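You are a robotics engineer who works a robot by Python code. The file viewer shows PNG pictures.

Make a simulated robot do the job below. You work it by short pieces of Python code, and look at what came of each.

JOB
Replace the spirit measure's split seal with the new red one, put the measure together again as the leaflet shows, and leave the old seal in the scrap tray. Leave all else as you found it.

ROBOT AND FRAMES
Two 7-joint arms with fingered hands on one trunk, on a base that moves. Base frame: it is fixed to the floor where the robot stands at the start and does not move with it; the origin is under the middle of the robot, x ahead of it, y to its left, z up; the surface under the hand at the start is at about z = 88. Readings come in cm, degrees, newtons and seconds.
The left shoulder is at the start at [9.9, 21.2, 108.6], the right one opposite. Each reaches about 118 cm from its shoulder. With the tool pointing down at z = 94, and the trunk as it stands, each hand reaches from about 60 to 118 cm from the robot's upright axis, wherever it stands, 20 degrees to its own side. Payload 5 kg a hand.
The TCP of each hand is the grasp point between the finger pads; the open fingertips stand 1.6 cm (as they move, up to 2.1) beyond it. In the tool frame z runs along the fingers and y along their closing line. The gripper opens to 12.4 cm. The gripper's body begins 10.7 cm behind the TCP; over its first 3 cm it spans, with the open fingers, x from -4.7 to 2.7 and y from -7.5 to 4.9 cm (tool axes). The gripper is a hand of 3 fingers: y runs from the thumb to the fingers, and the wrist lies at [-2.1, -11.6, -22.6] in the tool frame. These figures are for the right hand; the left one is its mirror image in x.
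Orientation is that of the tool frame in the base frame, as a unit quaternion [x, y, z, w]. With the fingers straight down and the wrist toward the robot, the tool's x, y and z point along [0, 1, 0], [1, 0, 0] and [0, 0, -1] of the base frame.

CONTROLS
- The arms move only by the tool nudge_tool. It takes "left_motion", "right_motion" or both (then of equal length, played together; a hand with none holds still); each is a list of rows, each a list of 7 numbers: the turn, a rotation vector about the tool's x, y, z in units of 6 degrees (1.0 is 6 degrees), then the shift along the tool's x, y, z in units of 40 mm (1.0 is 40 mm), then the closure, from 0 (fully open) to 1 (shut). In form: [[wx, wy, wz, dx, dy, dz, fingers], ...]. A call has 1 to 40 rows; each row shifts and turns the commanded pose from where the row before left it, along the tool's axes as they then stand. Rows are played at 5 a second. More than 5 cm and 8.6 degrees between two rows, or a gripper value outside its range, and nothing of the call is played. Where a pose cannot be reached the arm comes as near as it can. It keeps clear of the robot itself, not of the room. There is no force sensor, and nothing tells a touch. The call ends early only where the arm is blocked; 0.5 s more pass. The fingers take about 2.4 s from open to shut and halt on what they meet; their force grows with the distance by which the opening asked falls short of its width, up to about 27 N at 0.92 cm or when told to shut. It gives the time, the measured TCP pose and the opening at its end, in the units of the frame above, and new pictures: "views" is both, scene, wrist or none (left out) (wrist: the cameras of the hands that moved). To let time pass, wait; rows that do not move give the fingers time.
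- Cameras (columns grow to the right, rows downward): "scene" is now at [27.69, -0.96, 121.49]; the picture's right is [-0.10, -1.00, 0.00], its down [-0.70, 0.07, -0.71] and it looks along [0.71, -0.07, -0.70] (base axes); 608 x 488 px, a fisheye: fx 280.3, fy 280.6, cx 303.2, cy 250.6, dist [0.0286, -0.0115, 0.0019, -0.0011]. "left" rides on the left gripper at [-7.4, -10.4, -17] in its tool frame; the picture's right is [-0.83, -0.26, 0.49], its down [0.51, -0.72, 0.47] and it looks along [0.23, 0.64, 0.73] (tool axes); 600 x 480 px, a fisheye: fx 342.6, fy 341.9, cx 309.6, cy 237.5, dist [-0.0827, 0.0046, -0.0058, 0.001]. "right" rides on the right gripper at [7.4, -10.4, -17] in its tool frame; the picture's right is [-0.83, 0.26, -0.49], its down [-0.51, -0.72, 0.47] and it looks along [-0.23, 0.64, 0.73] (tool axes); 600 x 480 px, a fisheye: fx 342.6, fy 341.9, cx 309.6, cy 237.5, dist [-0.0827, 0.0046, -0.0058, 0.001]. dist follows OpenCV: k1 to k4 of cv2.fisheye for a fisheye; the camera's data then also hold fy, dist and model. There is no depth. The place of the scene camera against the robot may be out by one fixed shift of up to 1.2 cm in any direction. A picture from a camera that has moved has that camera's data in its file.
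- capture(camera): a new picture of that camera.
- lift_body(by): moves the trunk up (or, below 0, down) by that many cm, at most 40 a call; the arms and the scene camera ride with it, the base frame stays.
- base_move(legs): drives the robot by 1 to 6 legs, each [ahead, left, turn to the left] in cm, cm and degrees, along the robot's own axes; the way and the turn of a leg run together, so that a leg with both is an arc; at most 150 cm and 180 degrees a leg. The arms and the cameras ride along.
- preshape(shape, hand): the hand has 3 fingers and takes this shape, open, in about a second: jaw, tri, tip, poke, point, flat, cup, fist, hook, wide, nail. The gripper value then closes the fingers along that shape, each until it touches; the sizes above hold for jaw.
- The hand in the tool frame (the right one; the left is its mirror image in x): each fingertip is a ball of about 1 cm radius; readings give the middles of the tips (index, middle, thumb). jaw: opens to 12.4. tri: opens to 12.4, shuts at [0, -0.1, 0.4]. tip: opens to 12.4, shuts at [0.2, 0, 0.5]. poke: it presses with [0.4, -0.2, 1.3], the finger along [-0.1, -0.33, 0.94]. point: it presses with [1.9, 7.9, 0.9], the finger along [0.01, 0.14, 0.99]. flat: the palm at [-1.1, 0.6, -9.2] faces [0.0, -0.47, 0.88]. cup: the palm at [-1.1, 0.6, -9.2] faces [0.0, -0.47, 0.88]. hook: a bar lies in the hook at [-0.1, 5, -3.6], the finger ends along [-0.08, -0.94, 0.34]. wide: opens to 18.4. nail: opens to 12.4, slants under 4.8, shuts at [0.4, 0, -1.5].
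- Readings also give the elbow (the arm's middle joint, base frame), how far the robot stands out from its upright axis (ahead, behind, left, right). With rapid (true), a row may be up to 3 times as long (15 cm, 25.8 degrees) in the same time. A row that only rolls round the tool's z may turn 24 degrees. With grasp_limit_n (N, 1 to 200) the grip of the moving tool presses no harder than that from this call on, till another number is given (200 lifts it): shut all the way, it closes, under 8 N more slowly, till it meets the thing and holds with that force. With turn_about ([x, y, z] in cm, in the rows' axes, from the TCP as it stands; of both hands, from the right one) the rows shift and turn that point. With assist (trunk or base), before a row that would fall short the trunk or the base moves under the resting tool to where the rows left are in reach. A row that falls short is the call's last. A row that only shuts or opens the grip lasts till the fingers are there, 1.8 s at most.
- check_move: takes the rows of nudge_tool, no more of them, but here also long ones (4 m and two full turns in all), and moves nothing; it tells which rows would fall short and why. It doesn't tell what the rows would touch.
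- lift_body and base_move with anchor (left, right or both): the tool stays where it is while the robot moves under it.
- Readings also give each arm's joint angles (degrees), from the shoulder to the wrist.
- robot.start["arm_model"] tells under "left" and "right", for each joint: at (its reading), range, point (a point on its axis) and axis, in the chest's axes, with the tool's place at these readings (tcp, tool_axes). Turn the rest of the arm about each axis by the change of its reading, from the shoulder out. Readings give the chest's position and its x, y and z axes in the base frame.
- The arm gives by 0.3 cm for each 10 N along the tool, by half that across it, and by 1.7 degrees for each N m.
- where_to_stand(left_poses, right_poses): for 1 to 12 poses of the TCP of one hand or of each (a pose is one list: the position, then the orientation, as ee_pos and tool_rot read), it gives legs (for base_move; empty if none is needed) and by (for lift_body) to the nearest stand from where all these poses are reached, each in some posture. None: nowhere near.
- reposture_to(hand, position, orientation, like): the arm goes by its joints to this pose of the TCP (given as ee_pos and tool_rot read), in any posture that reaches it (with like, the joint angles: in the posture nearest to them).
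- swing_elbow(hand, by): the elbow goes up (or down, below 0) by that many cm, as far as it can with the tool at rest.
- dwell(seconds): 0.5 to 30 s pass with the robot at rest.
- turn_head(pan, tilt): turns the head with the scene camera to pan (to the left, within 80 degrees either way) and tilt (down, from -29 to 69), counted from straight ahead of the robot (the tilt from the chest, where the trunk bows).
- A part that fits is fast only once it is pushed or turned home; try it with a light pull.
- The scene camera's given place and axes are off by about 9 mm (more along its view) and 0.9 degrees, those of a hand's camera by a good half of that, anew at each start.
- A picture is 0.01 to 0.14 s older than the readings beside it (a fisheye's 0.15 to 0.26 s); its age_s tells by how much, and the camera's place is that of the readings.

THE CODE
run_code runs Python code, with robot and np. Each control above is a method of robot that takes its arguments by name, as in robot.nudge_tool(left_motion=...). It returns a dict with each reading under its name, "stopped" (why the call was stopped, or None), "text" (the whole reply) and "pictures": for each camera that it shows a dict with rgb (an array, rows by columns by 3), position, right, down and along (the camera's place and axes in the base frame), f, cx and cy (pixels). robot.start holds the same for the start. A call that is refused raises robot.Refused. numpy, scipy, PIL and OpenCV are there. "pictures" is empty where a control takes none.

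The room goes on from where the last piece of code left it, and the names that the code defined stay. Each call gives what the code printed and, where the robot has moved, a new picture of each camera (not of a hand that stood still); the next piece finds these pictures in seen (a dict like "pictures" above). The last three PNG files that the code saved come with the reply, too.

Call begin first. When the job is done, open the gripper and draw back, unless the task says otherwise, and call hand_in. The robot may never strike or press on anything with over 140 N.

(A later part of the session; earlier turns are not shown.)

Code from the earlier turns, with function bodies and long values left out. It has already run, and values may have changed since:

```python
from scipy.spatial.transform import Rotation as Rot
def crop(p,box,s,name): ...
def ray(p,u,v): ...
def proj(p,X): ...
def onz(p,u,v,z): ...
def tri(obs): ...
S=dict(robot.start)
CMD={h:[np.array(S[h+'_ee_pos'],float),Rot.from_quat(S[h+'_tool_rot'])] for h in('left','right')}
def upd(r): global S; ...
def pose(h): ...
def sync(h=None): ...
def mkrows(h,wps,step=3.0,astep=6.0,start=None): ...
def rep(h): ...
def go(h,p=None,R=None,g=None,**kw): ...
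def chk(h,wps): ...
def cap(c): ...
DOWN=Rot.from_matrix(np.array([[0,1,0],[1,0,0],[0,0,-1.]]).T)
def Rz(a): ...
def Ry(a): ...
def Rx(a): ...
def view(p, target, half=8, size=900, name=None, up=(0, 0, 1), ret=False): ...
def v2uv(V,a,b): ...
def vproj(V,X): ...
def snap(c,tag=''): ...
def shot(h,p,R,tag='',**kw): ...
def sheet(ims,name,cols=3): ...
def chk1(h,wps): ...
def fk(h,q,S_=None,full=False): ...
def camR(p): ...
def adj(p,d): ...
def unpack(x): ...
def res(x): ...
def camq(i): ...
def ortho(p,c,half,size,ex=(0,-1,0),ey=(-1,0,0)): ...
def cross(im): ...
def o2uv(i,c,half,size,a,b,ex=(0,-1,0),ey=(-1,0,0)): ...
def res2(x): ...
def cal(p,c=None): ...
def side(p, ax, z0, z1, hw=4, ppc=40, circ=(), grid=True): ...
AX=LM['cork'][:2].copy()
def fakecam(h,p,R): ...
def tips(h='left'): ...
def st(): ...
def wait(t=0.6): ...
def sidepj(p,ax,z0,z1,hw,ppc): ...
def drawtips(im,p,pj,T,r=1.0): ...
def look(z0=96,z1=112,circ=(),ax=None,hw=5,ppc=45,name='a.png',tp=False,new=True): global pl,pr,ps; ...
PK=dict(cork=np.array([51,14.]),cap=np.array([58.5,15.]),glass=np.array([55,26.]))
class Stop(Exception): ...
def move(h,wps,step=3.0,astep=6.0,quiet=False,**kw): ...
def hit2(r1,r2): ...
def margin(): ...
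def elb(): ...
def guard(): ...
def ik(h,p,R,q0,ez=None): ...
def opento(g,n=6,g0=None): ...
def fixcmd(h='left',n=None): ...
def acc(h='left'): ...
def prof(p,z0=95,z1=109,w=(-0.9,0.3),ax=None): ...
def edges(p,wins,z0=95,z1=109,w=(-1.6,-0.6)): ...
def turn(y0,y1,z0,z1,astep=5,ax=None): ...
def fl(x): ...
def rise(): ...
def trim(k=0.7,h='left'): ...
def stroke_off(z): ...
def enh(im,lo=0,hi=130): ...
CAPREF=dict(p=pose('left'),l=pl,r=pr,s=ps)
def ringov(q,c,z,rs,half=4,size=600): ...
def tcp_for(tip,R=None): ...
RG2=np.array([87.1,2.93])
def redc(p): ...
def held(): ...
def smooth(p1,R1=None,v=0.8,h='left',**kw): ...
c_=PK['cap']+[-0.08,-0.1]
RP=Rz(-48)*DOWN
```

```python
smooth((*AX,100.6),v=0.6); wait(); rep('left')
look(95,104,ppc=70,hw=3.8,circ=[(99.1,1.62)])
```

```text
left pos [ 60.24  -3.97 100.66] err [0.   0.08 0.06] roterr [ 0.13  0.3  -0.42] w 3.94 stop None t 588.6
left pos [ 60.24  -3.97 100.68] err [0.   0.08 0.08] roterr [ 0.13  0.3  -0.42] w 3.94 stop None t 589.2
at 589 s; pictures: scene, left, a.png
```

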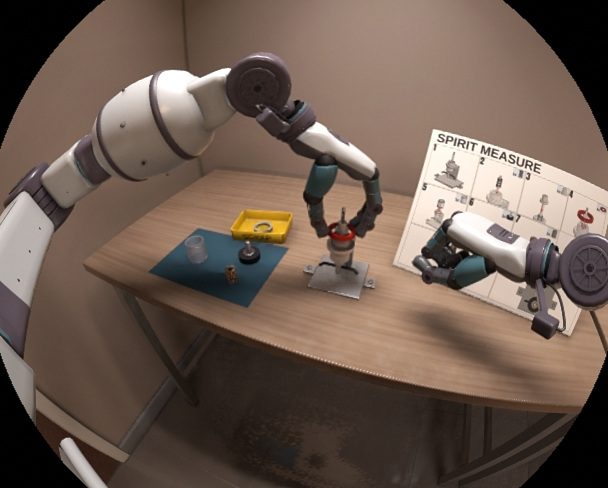

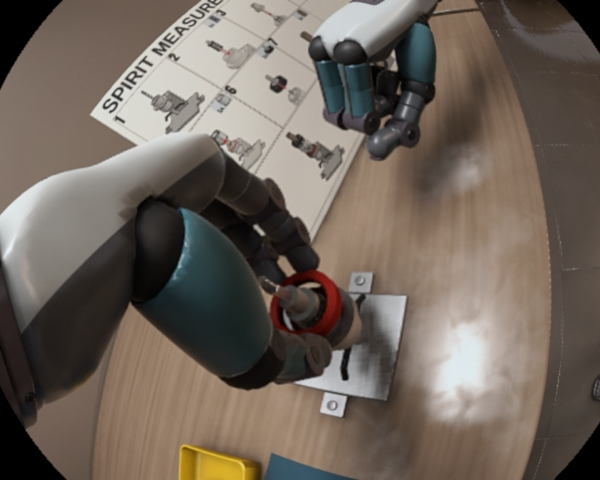

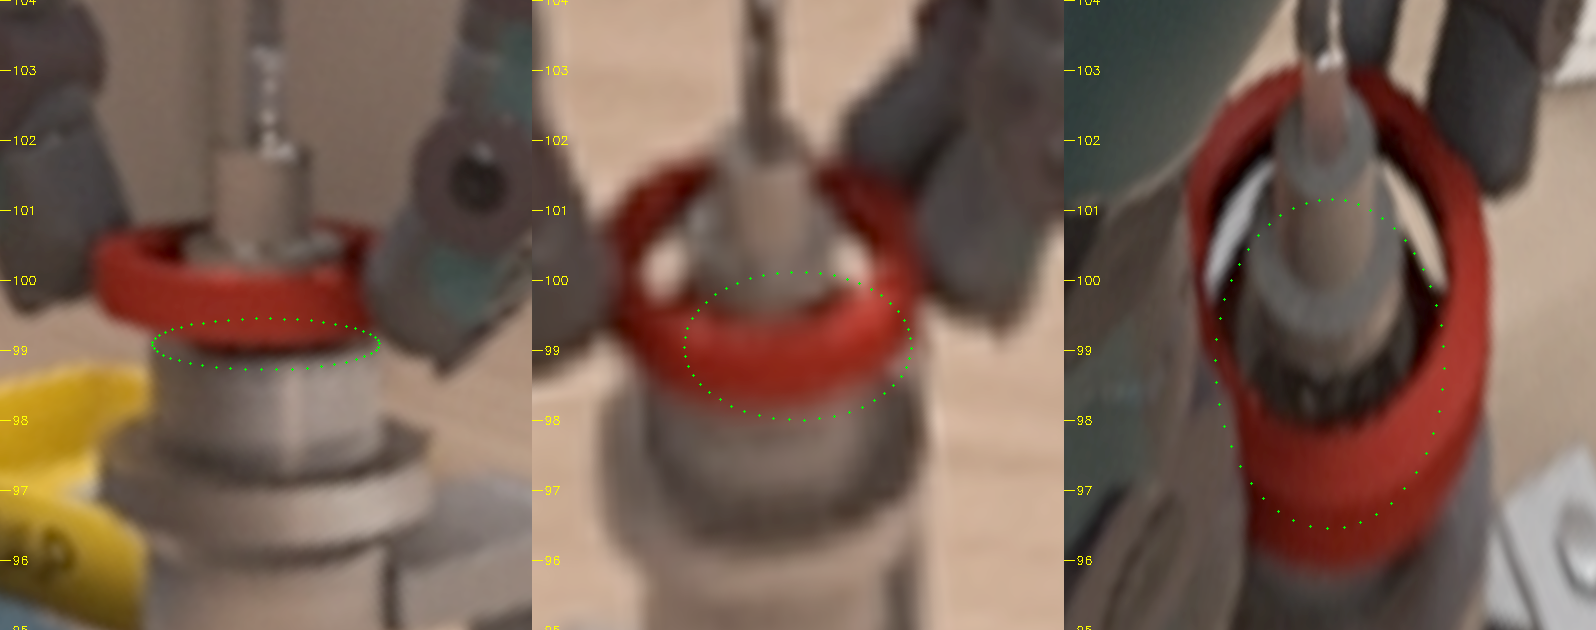

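```python
c_=AX+[0.08,-0.04]
go('left',(*c_,100.35),step=0.3); go('left',(*c_,99.6),step=0.15); wait(); rep('left'); held()
look(95,104,ppc=60,hw=3.8,name='b.png')
```

```text
left pos [ 60.3   -4.08 100.29] err [-0.02  0.01 -0.06] roterr [ 0.02  0.26 -0.27] w 3.94 stop None t 589.8
left pos [60.3  -3.99 99.58] err [-0.02  0.1  -0.02] roterr [ 0.02  0.25 -0.31] w 3.94 stop None t 591.0
left pos [60.3  -3.99 99.59] err [-0.02  0.1  -0.01] roterr [ 0.02  0.25 -0.31] w 3.94 stop None t 591.6
w 3.94 [ 316.72  303.46 1483.37]
at 592 s; pictures: scene, left, b.png
```

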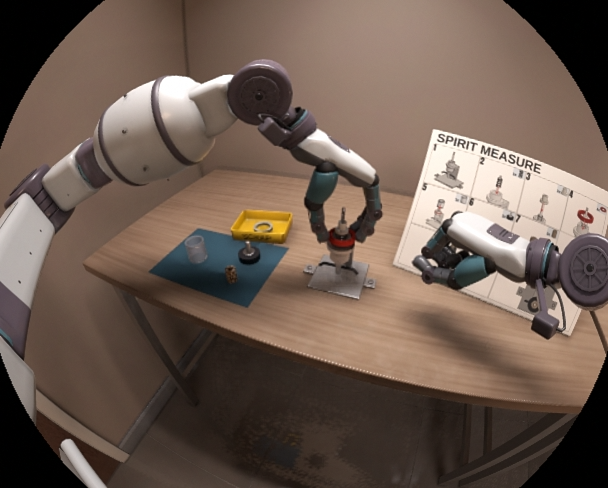

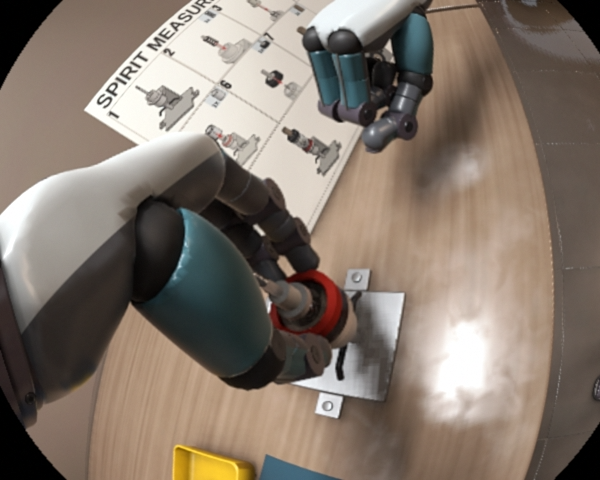

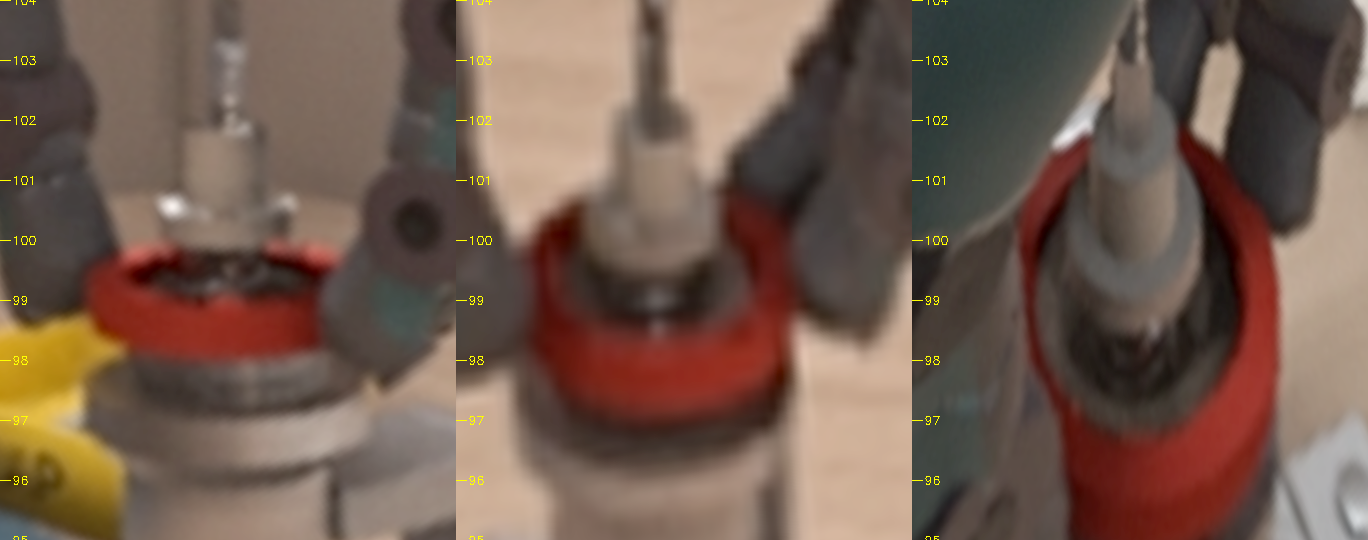

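```python
go('left',(*c_,98.75),step=0.15); go('left',(*c_,98.4),step=0.12); wait(); rep('left'); st()
go('left',(*c_,98.6),step=0.2,quiet=True)
opento(0.48,6); wait()
go('left',(*AX,109),step=1.0); wait()
look(95,106,ppc=65,hw=3.8,circ=[])
```

```text
left pos [60.34 -3.99 98.63] err [ 0.02  0.1  -0.12] roterr [ 0.17  0.19 -0.27] w 4.05 stop None t 593.1
left pos [60.37 -4.08 98.58] err [0.05 0.01 0.18] roterr [ 0.07  0.15 -0.27] w 4.07 stop None t 594.0
left pos [60.37 -4.08 98.59] err [0.05 0.01 0.19] roterr [ 0.07  0.15 -0.27] w 4.08 stop None t 594.6
tips [[-1.19, 2.91, 0.37], [1.14, 2.78, 0.55], [0.08, -3.16, 0.27]] w 4.08
left pos [ 60.27  -3.91 108.88] err [ 0.03  0.14 -0.12] roterr [ 0.02  0.25 -0.42] w 6.32 stop None t 600.8
at 601 s; pictures: scene, left, a.png
```

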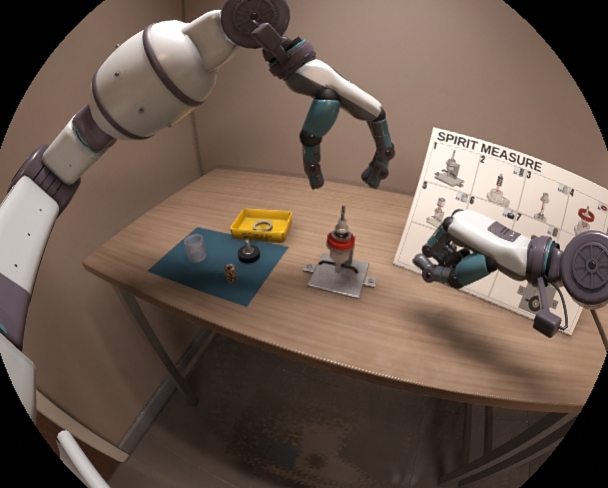

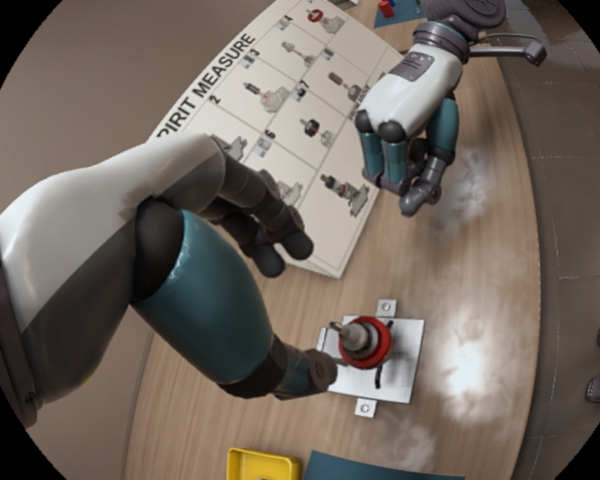

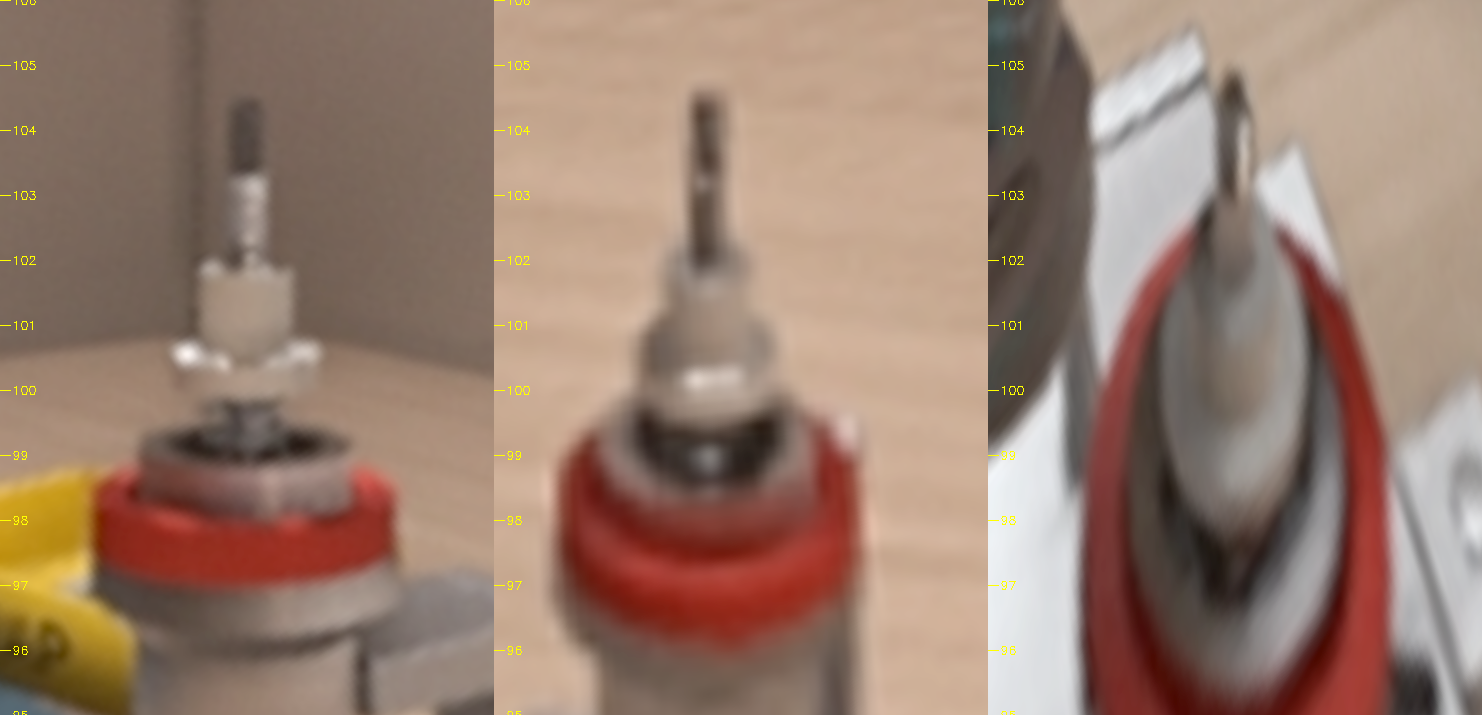

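```python
RG=Rz(-70)*DOWN
go('left',(*PK['glass'],108),RG,0.48,step=2.5); elb()
go('left',(*PK['glass'],97),step=2); wait(); trim(0.6); elb()
go('left',(*PK['glass'],91.25),step=1.0); wait(); rep('left'); elb()
look(86,96,ax=PK['glass'],circ=[(92.75,2.1)],ppc=40,name='b.png',tp=True)
go('left',None,None,0.6,quiet=True); go('left',None,None,1.0,grasp_limit_n=10); wait(0.8); st(); rep('left')
smooth((*PK['glass'],94),v=0.6); st()
assert S['left_gripper_width']>3
smooth((*PK['glass'],109),v=2); elb()
RP=Rz(-48)*DOWN
smooth((*AX,110),RP,v=2); elb()
smooth((*AX,108.5),v=0.6); wait(); trim(0.6); wait(); rep('left'); st()
look(96,112,ppc=55,hw=4.2,circ=[(110.0,2.1),(105.4,2.1),(99.1,1.62)])
```

```text
left pos [ 53.03  25.96 108.13] err [0.18 0.11 0.13] roterr [ 0.02 -0.11 -0.3 ] w 6.32 stop None t 604.6
elbow [12.6, 45.93, 110.25] margin 7.8 [123.6, 86.3, -60.1, 102.1, 124.6, -91.8, -45.3]
left pos [53.06 25.8  97.06] err [ 0.21 -0.05  0.06] roterr [ 0.02 -0.11 -0.3 ] w 6.32 stop None t 606.2
elbow [8.18, 46.51, 109.53] margin 6.6 [113.7, 91.3, -64.7, 107.1, 123.6, -79.5, -53.1]
left pos [52.73 26.03 91.32] err [-0.12  0.18  0.07] roterr [ 0.    0.   -0.19] w 6.32 stop None t 608.7
left pos [52.75 26.02 91.36] err [-0.1   0.17  0.11] roterr [ 0.02 -0.11 -0.19] w 6.32 stop None t 609.3
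elbow [7.37, 46.47, 109.62] margin 6.5 [109.0, 92.8, -67.5, 108.3, 123.0, -73.4, -57.3]
left pos [52.74 26.02 91.35] err [-0.11  0.17  0.1 ] roterr [ 0.02 -0.11 -0.19] w 3.53 stop None t 612.0
tips [[-1.21, 2.48, 0.52], [1.2, 2.49, 0.48], [-0.01, -2.9, 0.34]] w 3.47
left pos [52.75 26.02 91.35] err [-0.1   0.17  0.1 ] roterr [ 0.02 -0.11 -0.19] w 3.47 stop None t 612.8
left pos [52.82 26.05 93.94] err [-0.03  0.2  -0.06] roterr [ 0.02 -0.11 -0.19] w 3.47 stop None t 614.6
tips [[-1.21, 2.48, 0.52], [1.2, 2.49, 0.48], [-0.01, -2.9, 0.34]] w 3.47
left pos [ 52.87  26.12 108.88] err [ 0.02  0.27 -0.12] roterr [ 0.02 -0.11 -0.19] w 3.46 stop None t 617.3
elbow [13.04, 46.1, 109.81] margin 7.7 [117.4, 85.4, -52.2, 101.6, 124.2, -93.4, -44.2]
left pos [ 60.31  -3.91 109.9 ] err [ 0.07  0.14 -0.1 ] roterr [0.36 0.02 0.09] w 3.42 stop None t 622.6
elbow [32.34, 38.33, 111.84] margin 18.4 [129.8, 60.4, -61.5, 116.9, 98.7, -81.0, 12.1]
left pos [ 60.26  -3.9  108.42] err [ 0.02  0.15 -0.08] roterr [ 0.15 -0.07  0.31] w 3.44 stop None t 623.8
left pos [ 60.26  -4.06 108.56] err [ 0.02 -0.01  0.06] roterr [ 0.15 -0.07  0.31] w 3.4 stop None t 625.7
tips [[-1.21, 2.48, 0.52], [1.24, 2.49, 0.43], [0.01, -2.89, 0.3]] w 3.4
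at 626 s; pictures: scene, left, b.png, a.png
```

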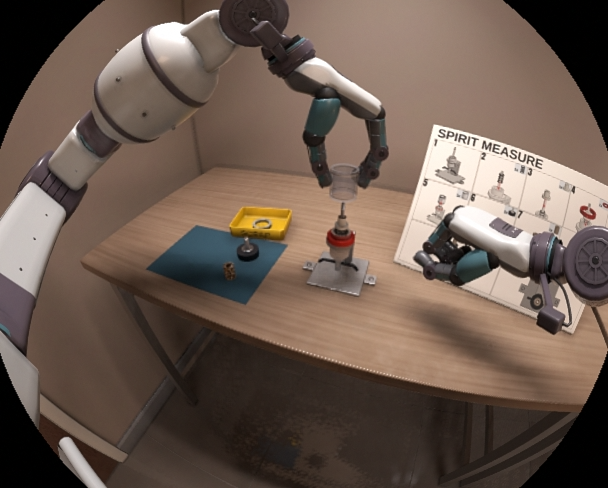

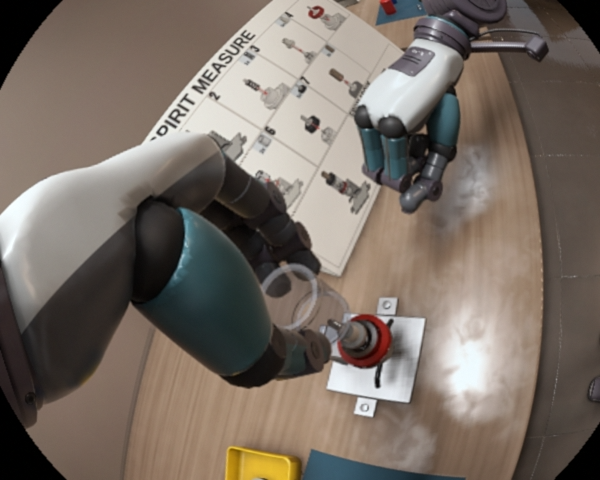

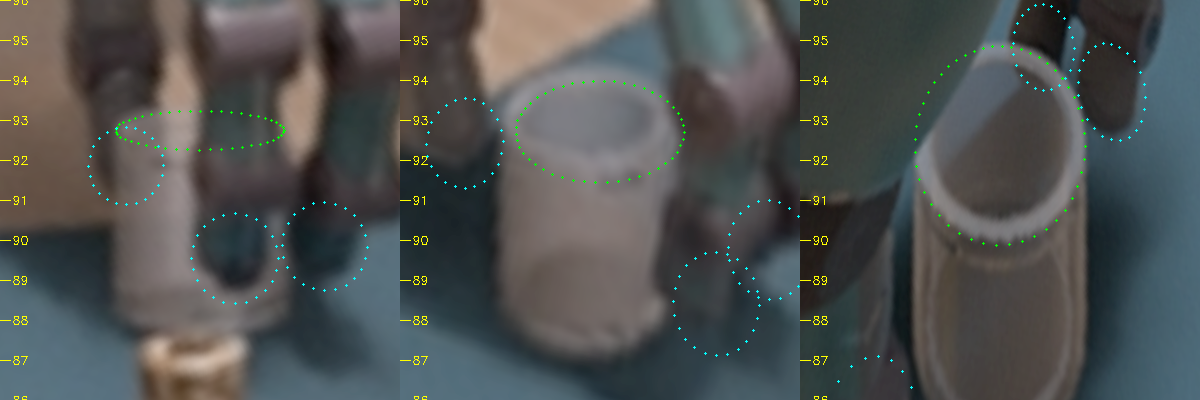

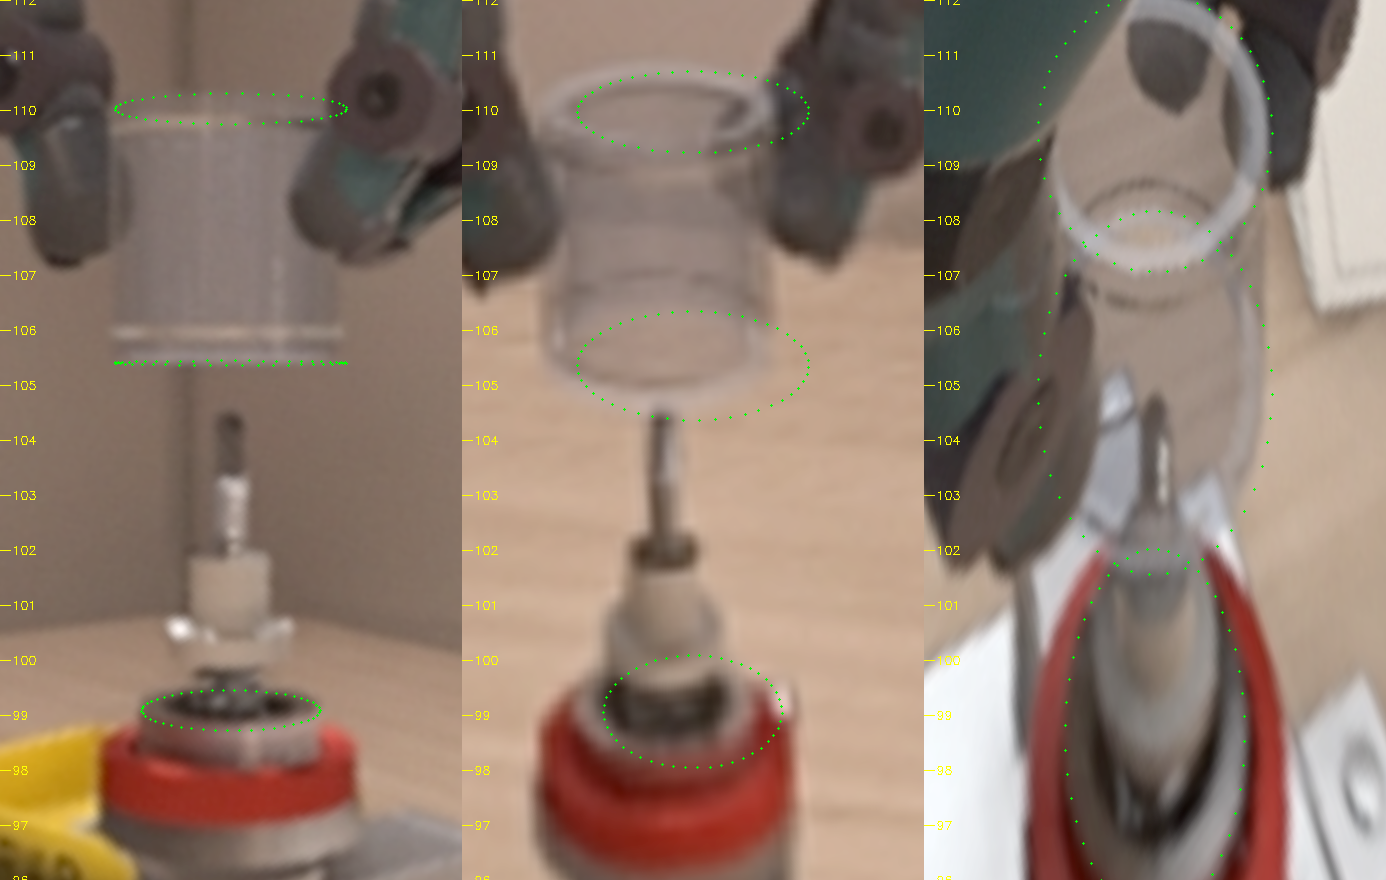

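```python
c_=AX+[0.03,-0.05]
smooth((*c_,102.7),v=0.6); wait(); rep('left')
look(96,106,ppc=70,hw=3.6)
```

```text
left pos [ 60.27  -4.02 102.63] err [ 0.    0.08 -0.07] roterr [ 0.02  0.25 -0.31] w 3.4 stop None t 629.1
left pos [ 60.26  -4.03 102.65] err [-0.01  0.07 -0.05] roterr [ 0.02  0.25 -0.31] w 3.4 stop None t 629.7
at 630 s; pictures: scene, left, a.png
```

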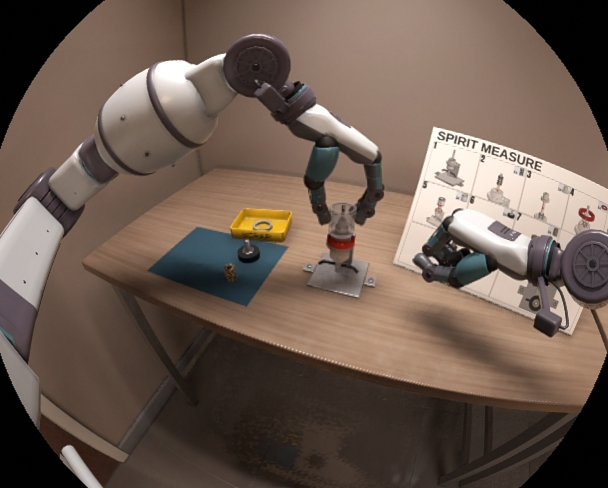

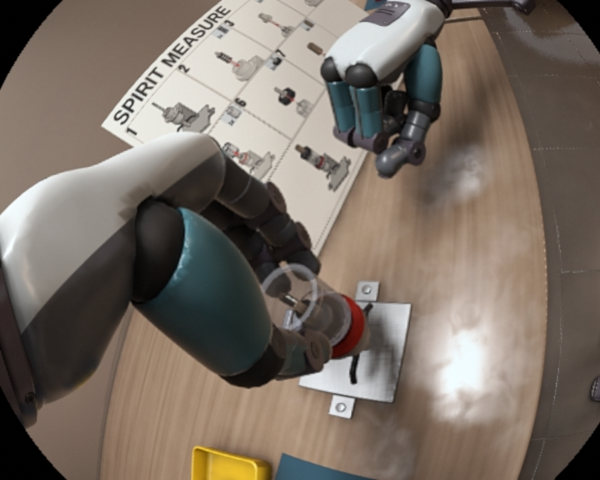

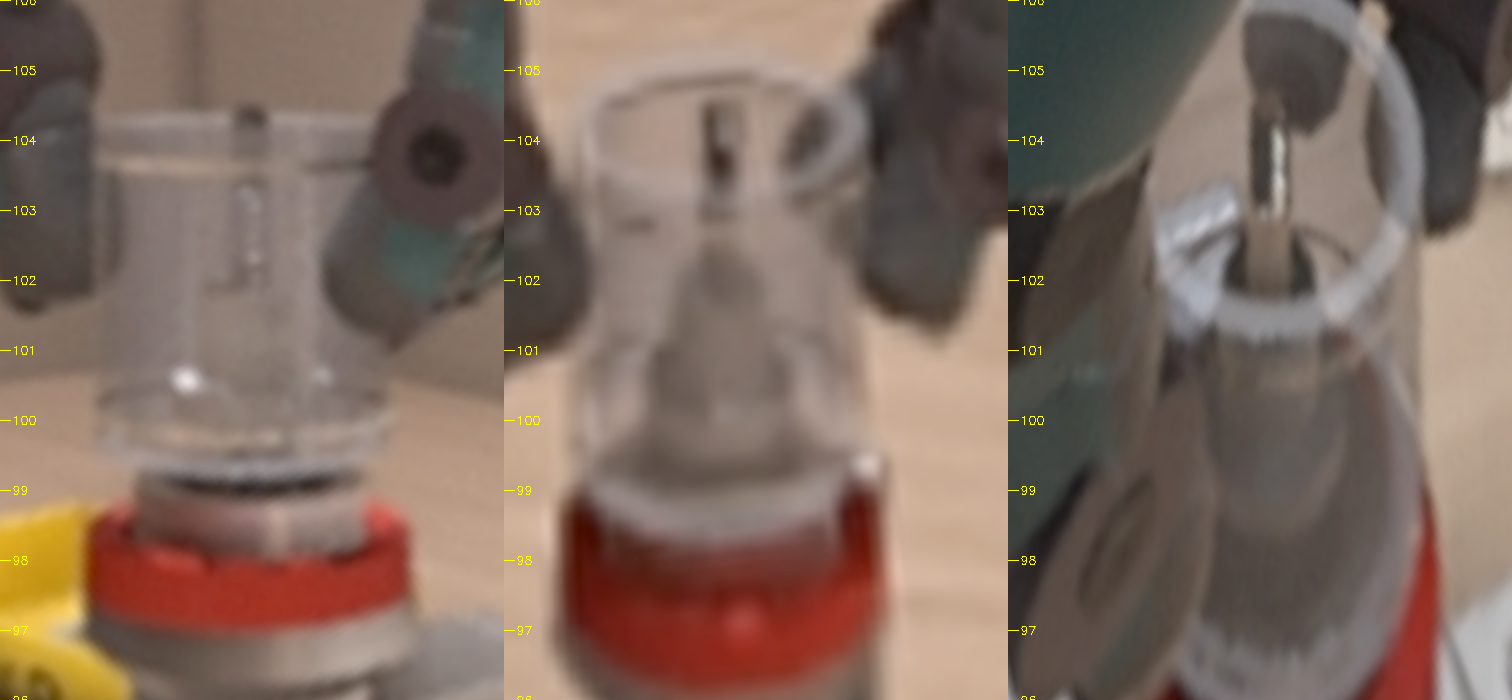

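```python
c_=c_+[0.12,0.05]
go('left',(*c_,102.45),step=0.3); go('left',(*c_,101.9),step=0.12); wait(); rep('left'); st()
look(96,106,ppc=55,hw=3.6,name='b.png')
if pose('left')[0][2]<102.08:
    go('left',(*c_,101.45),step=0.12); wait(); rep('left'); st()
look(96,106,ppc=70,hw=3.6)
```

```text
left pos [ 60.34  -4.09 102.27] err [-0.05 -0.04 -0.18] roterr [ 0.13  0.3  -0.31] w 3.4 stop None t 630.3
left pos [ 60.29  -3.94 101.7 ] err [-0.1   0.11 -0.2 ] roterr [ 0.02  0.25 -0.31] w 3.4 stop None t 631.6
left pos [ 60.3   -3.93 101.7 ] err [-0.09  0.12 -0.2 ] roterr [ 0.02  0.25 -0.31] w 3.4 stop None t 632.2
tips [[-1.21, 2.48, 0.52], [1.29, 2.46, 0.59], [0.01, -2.89, 0.3]] w 3.4
left pos [ 60.19  -4.07 101.54] err [-0.2  -0.02  0.09] roterr [ 0.02  0.25 -0.31] w 3.35 stop None t 633.2
left pos [ 60.2   -4.06 101.54] err [-0.19 -0.01  0.09] roterr [ 0.02  0.25 -0.31] w 3.35 stop None t 633.8
tips [[-1.21, 2.48, 0.52], [1.29, 2.46, 0.59], [0.01, -2.89, 0.3]] w 3.35
at 634 s; pictures: scene, left, b.png, a.png
```

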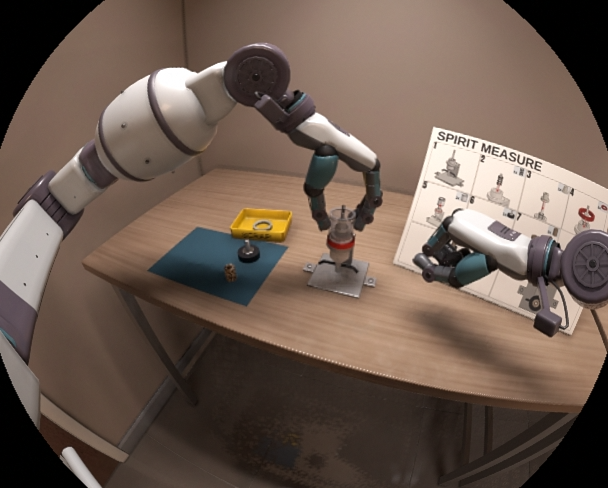

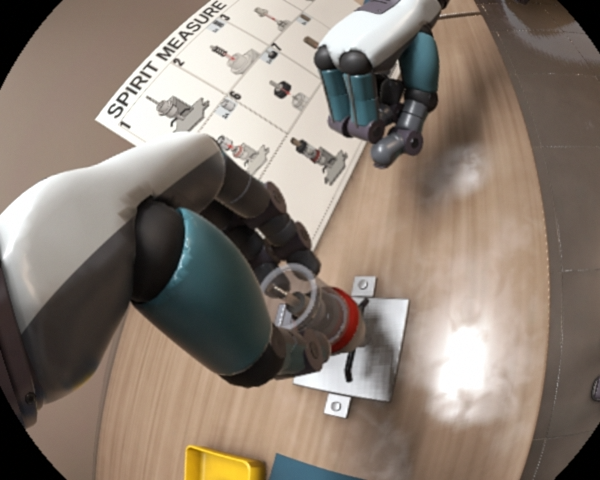

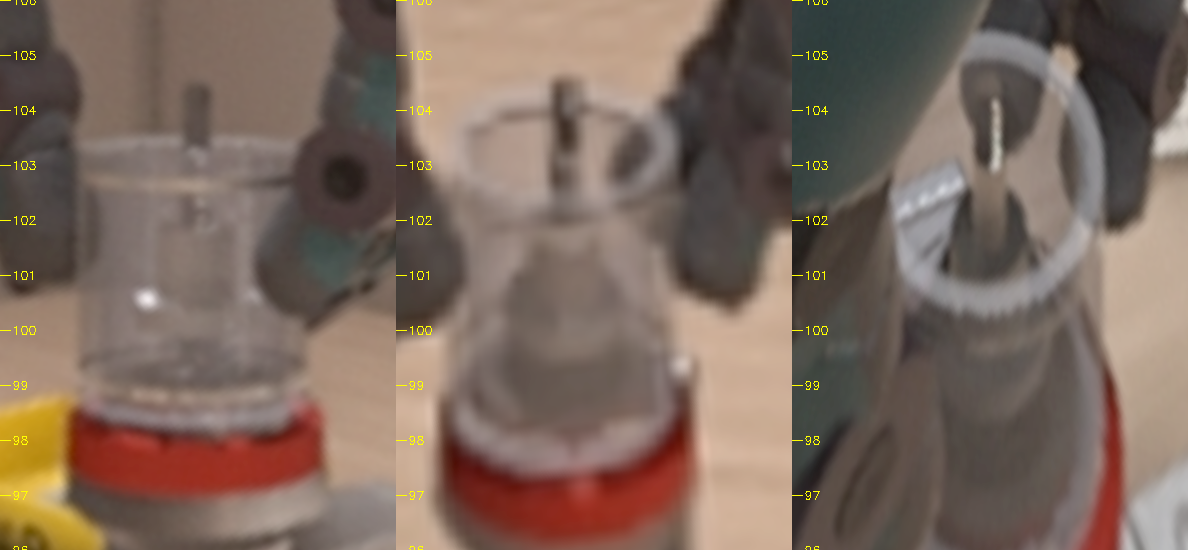

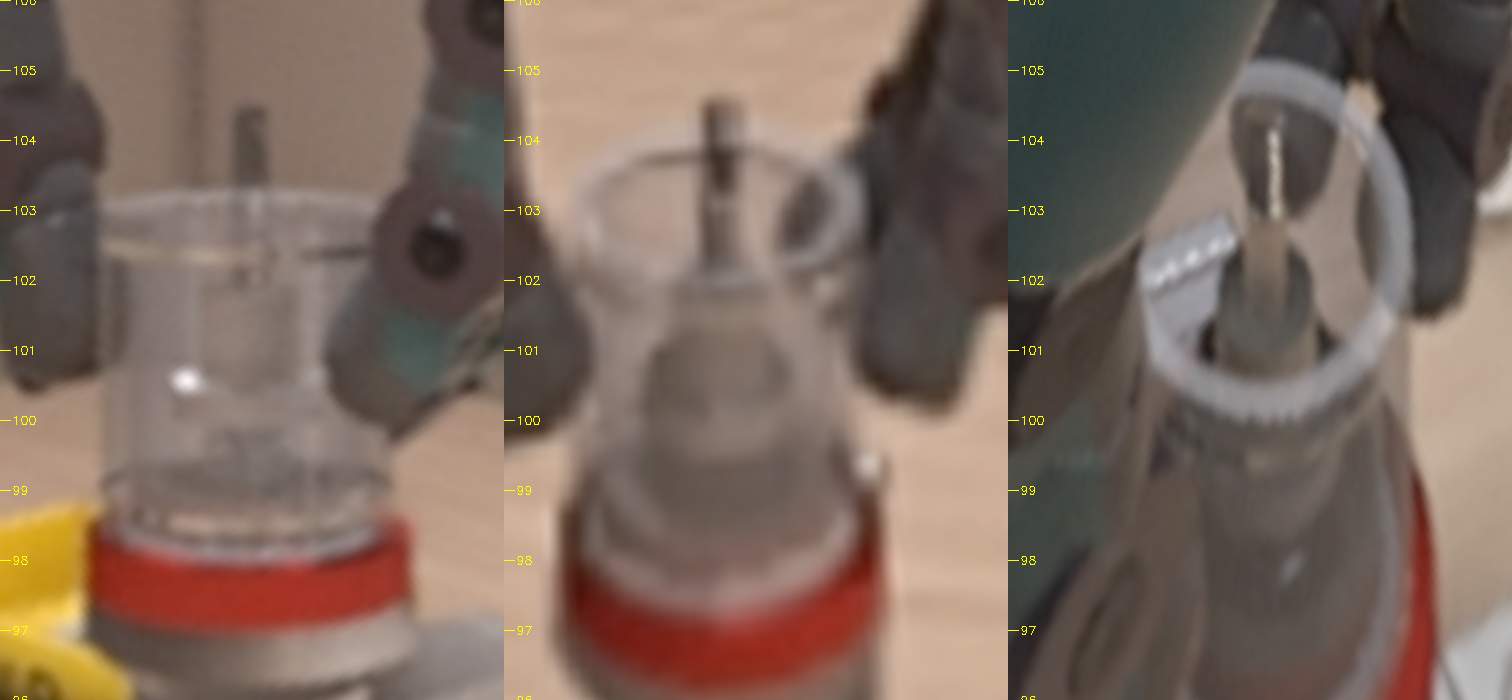

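```python
go('left',(*c_,101.3),step=0.12); wait(); go('left',(*c_,101.55),step=0.3,quiet=True)
opento(0.48,6); wait()
go('left',(*AX,109),step=1.0); wait()
a_=snap('right')
sheet([side(cal(d),AX,96,106,3.2,70) for d in (CAPREF['r'],a_)],'b.png',2)
RG=Rz(-70)*DOWN
go('left',(*PK['cap'],108),RG,0.48,step=2.5); elb()
go('left',(*PK['cap'],95),step=2); wait(); trim(0.6); wait(); elb()
pl=snap('left')
sheet([ringov(cal(pl),PK['cap'],89.72,[2.35,1.2],4,500)],'a.png',1)
```

```text
left pos [ 60.19  -4.05 101.51] err [-0.2  -0.    0.21] roterr [-0.08  0.21 -0.31] w 3.35 stop None t 634.4
left pos [ 60.15  -3.89 108.9 ] err [-0.09  0.16 -0.1 ] roterr [ 0.02  0.25 -0.31] w 6.27 stop None t 641.2
left pos [ 58.59  15.72 107.8 ] err [ 0.02  0.2  -0.2 ] roterr [-0.17  0.32 -0.19] w 6.28 stop None t 644.0
elbow [21.64, 43.85, 108.95] margin 11.3 [121.9, 75.1, -56.7, 104.1, 119.1, -88.5, -33.9]
left pos [58.44 15.84 94.67] err [-0.13  0.32 -0.33] roterr [-0.13  0.09  0.04] w 6.28 stop None t 646.0
elbow [17.64, 45.28, 106.9] margin 9.2 [110.8, 80.2, -61.3, 109.7, 116.1, -75.0, -40.7]
at 648 s; pictures: scene, left, b.png, a.png
```

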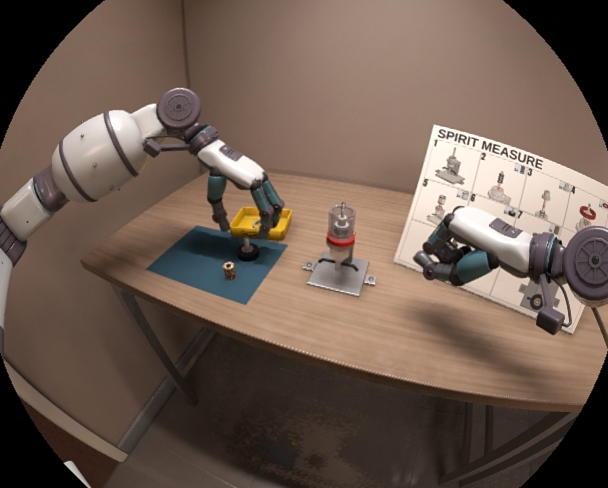

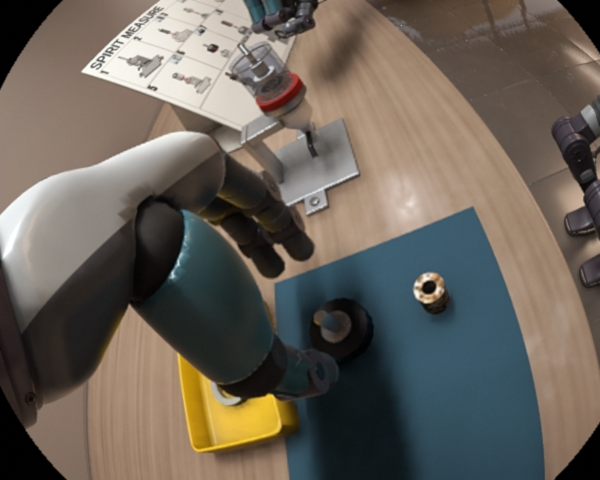

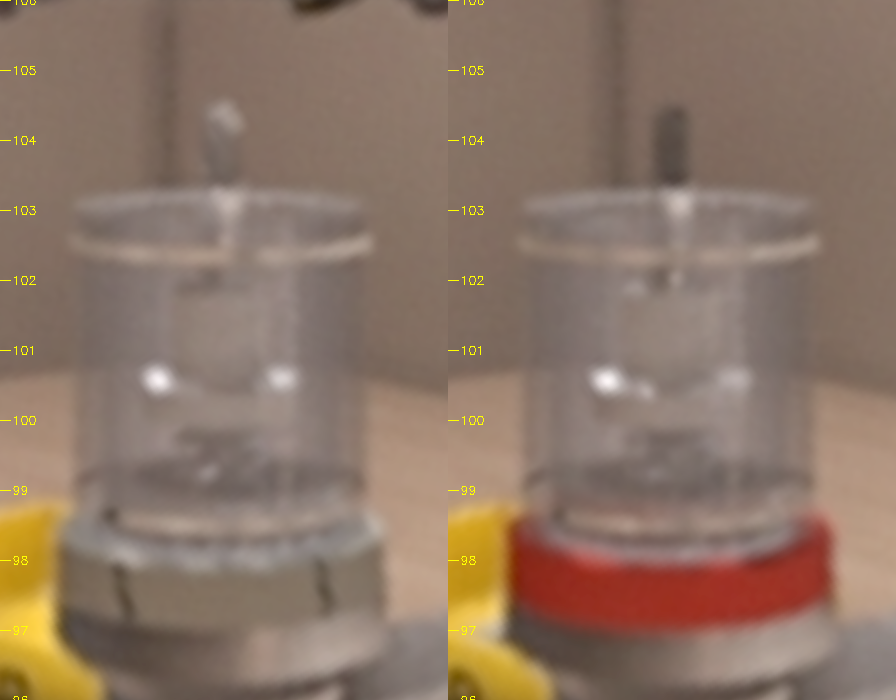

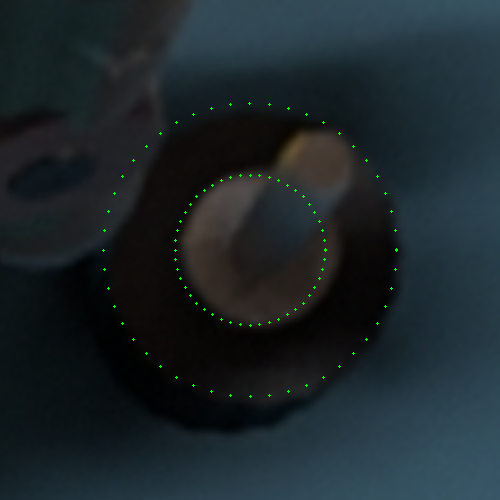

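```python
c_=np.array([58.46,15.42])
go('left',(*c_,90.6),None,0.52,step=1.0); go('left',(*c_,89.72),step=0.25); wait(); rep('left')
go('left',None,None,0.58,quiet=True); go('left',None,None,1.0,grasp_limit_n=10); wait(0.8); st(); rep('left')
smooth((*c_,92),v=0.5); st(); assert S['left_gripper_width']>3.5
RP=Rz(-30)*DOWN
smooth((58,9,108),RP,v=1.6); elb()
smooth((*AX,108),v=1.4); smooth((*AX,106.4),v=0.5); wait(); trim(0.6); wait(); rep('left'); st()
look(101,111,ppc=75,hw=3.4)
```

```text
left pos [58.54 15.24 90.68] err [ 0.08 -0.18  0.08] roterr [-0.15  0.21  0.04] w 5.96 stop None t 649.2
left pos [58.46 15.35 89.73] err [ 0.   -0.07  0.01] roterr [-0.13  0.09  0.04] w 5.96 stop None t 650.3
left pos [58.46 15.36 89.74] err [ 0.   -0.06  0.02] roterr [-0.13  0.09  0.04] w 5.96 stop None t 650.9
left pos [58.46 15.35 89.73] err [ 0.   -0.07  0.01] roterr [-0.13  0.09  0.04] w 4.01 stop None t 653.1
tips [[-1.19, 2.77, 0.43], [1.17, 2.9, 0.39], [-0.05, -2.93, 0.32]] w 3.98
left pos [58.46 15.36 89.73] err [ 0.   -0.06  0.01] roterr [-0.13  0.09  0.04] w 3.98 stop None t 653.9
left pos [58.43 15.37 92.09] err [-0.03 -0.05  0.09] roterr [-0.13  0.09  0.04] w 3.98 stop None t 655.7
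tips [[-1.19, 2.77, 0.43], [1.17, 2.9, 0.39], [-0.05, -2.93, 0.32]] w 3.98
left pos [ 58.09   8.68 108.04] err [ 0.09 -0.32  0.04] roterr [-0.04 -0.16  0.  ] w 3.98 stop None t 659.4
elbow [21.51, 43.92, 109.86] margin 11.2 [125.4, 75.4, -57.7, 120.9, 95.1, -81.4, 17.9]
left pos [ 60.33  -4.09 108.08] err [ 0.09 -0.04  0.08] roterr [-0.04 -0.16  0.  ] w 3.98 stop None t 662.8
left pos [ 60.15  -4.2  106.54] err [-0.09 -0.15  0.14] roterr [-0.04 -0.16  0.  ] w 3.98 stop None t 664.2
left pos [ 60.12  -4.06 106.49] err [-0.12 -0.01  0.09] roterr [-0.04 -0.16  0.  ] w 3.98 stop None t 665.9
tips [[-1.19, 2.77, 0.43], [1.17, 2.9, 0.39], [-0.05, -2.93, 0.32]] w 3.98
at 666 s; pictures: scene, left, a.png
```

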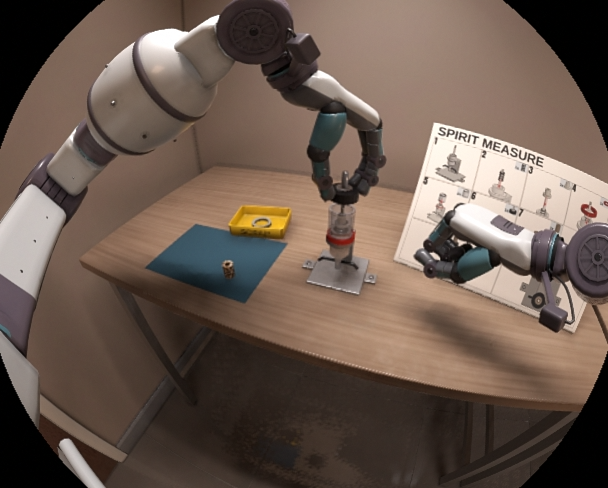

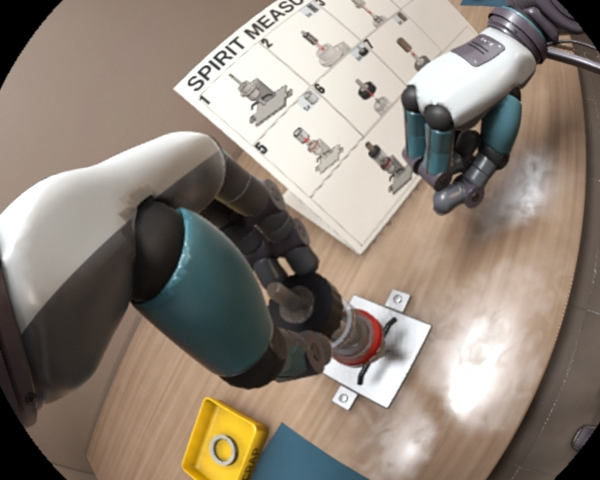

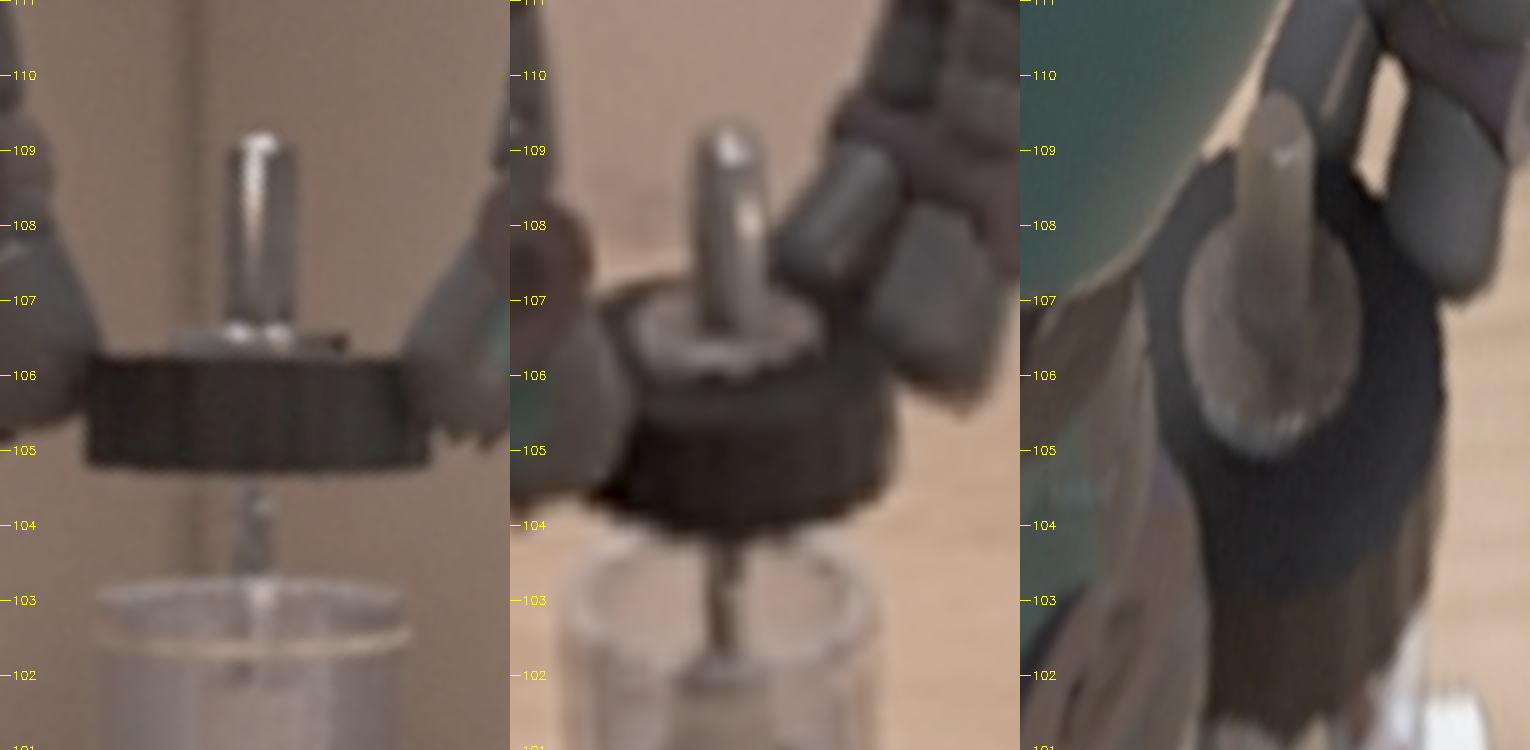

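```python
c_=AX+[-0.04,0.05]
go('left',(*c_,106.35),step=0.3); wait()
go('left',(*c_,105.85),step=0.1); wait(); rep('left'); st()
W2=[(102.6,104.9),(96.6,97.4)]
look(101,111,ppc=60,hw=3.4,name='b.png')
```

```text
left pos [ 60.08  -4.05 106.44] err [-0.12 -0.05  0.09] roterr [-0.04 -0.16  0.  ] w 3.73 stop None t 666.6
left pos [ 60.03  -4.12 105.88] err [-0.17 -0.12  0.03] roterr [-0.04 -0.16  0.  ] w 3.66 stop None t 668.4
left pos [ 60.04  -4.1  105.86] err [-0.16 -0.1   0.01] roterr [-0.04 -0.16  0.  ] w 3.66 stop None t 669.0
tips [[-1.29, 2.87, 0.45], [1.26, 2.85, 0.49], [-0.03, -3.04, 0.38]] w 3.66
at 669 s; pictures: scene, left, b.png
```

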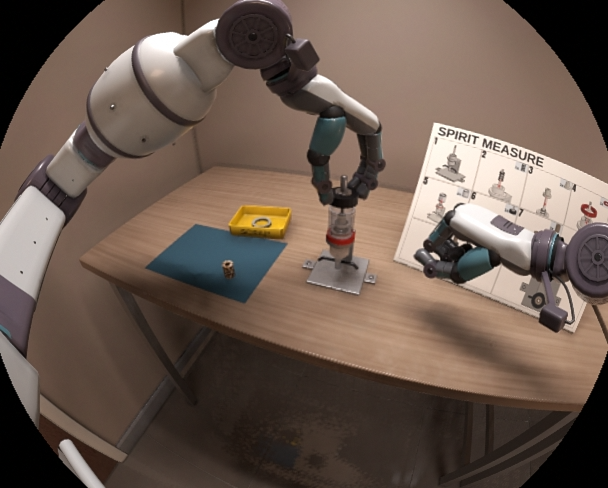

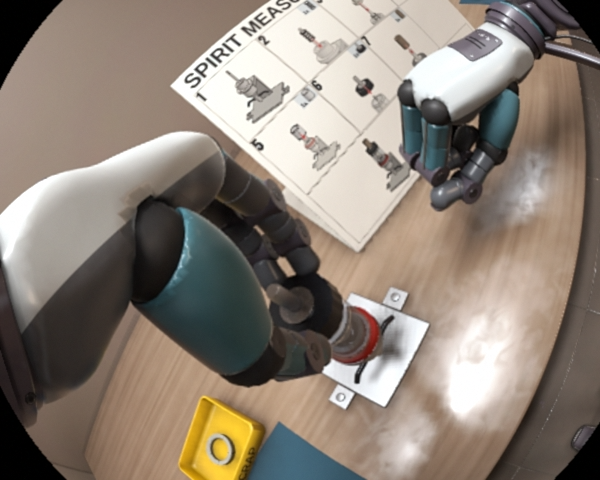

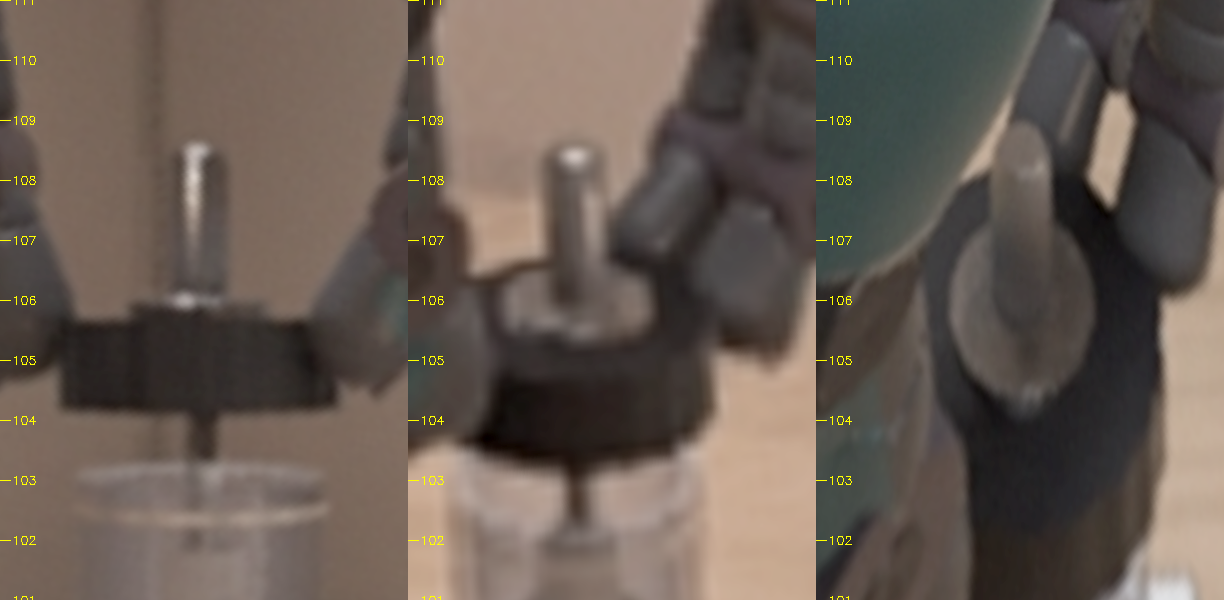

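```python
c_=AX+[0.0,0.03]
go('left',(*c_,105.25),step=0.1); wait(); print(rise()); st()
go('left',(*c_,105.15),step=0.1); wait(); print(rise())
turn(-30,-75,105.15,105.1,4,c_); wait(); print(rise()); st()
turn(-75,-122,105.1,105.05,4,c_); wait(); print(rise()); st()
look(98,110,ppc=55,hw=3.8)
```

```text
left pos [ 60.31  -4.09 105.57] err [ 0.07 -0.07  0.32] roterr [-0.14 -0.21  0.  ] w 3.63 stop None t 670.6
0.86
tips [[-1.29, 2.87, 0.45], [1.26, 2.85, 0.49], [-0.03, -3.04, 0.38]] w 3.63
left pos [ 60.29  -4.1  105.56] err [ 0.05 -0.08  0.41] roterr [-0.14 -0.21  0.  ] w 3.63 stop None t 671.7
0.86
left pos [ 60.07  -4.08 105.45] err [-0.17 -0.06  0.35] roterr [-0.21 -0.14  0.06] w 3.67 stop None t 675.1
1.14
tips [[-1.27, 2.85, 0.51], [1.2, 2.89, 0.58], [-0.03, -3.04, 0.38]] w 3.67
left pos [ 60.17  -4.08 105.49] err [-0.07 -0.06  0.44] roterr [ 0.    0.   -0.16] w 3.66 stop None t 678.4
0.84
tips [[-1.27, 2.85, 0.51], [1.2, 2.89, 0.58], [-0.03, -3.04, 0.38]] w 3.66
at 679 s; pictures: scene, left, a.png
```

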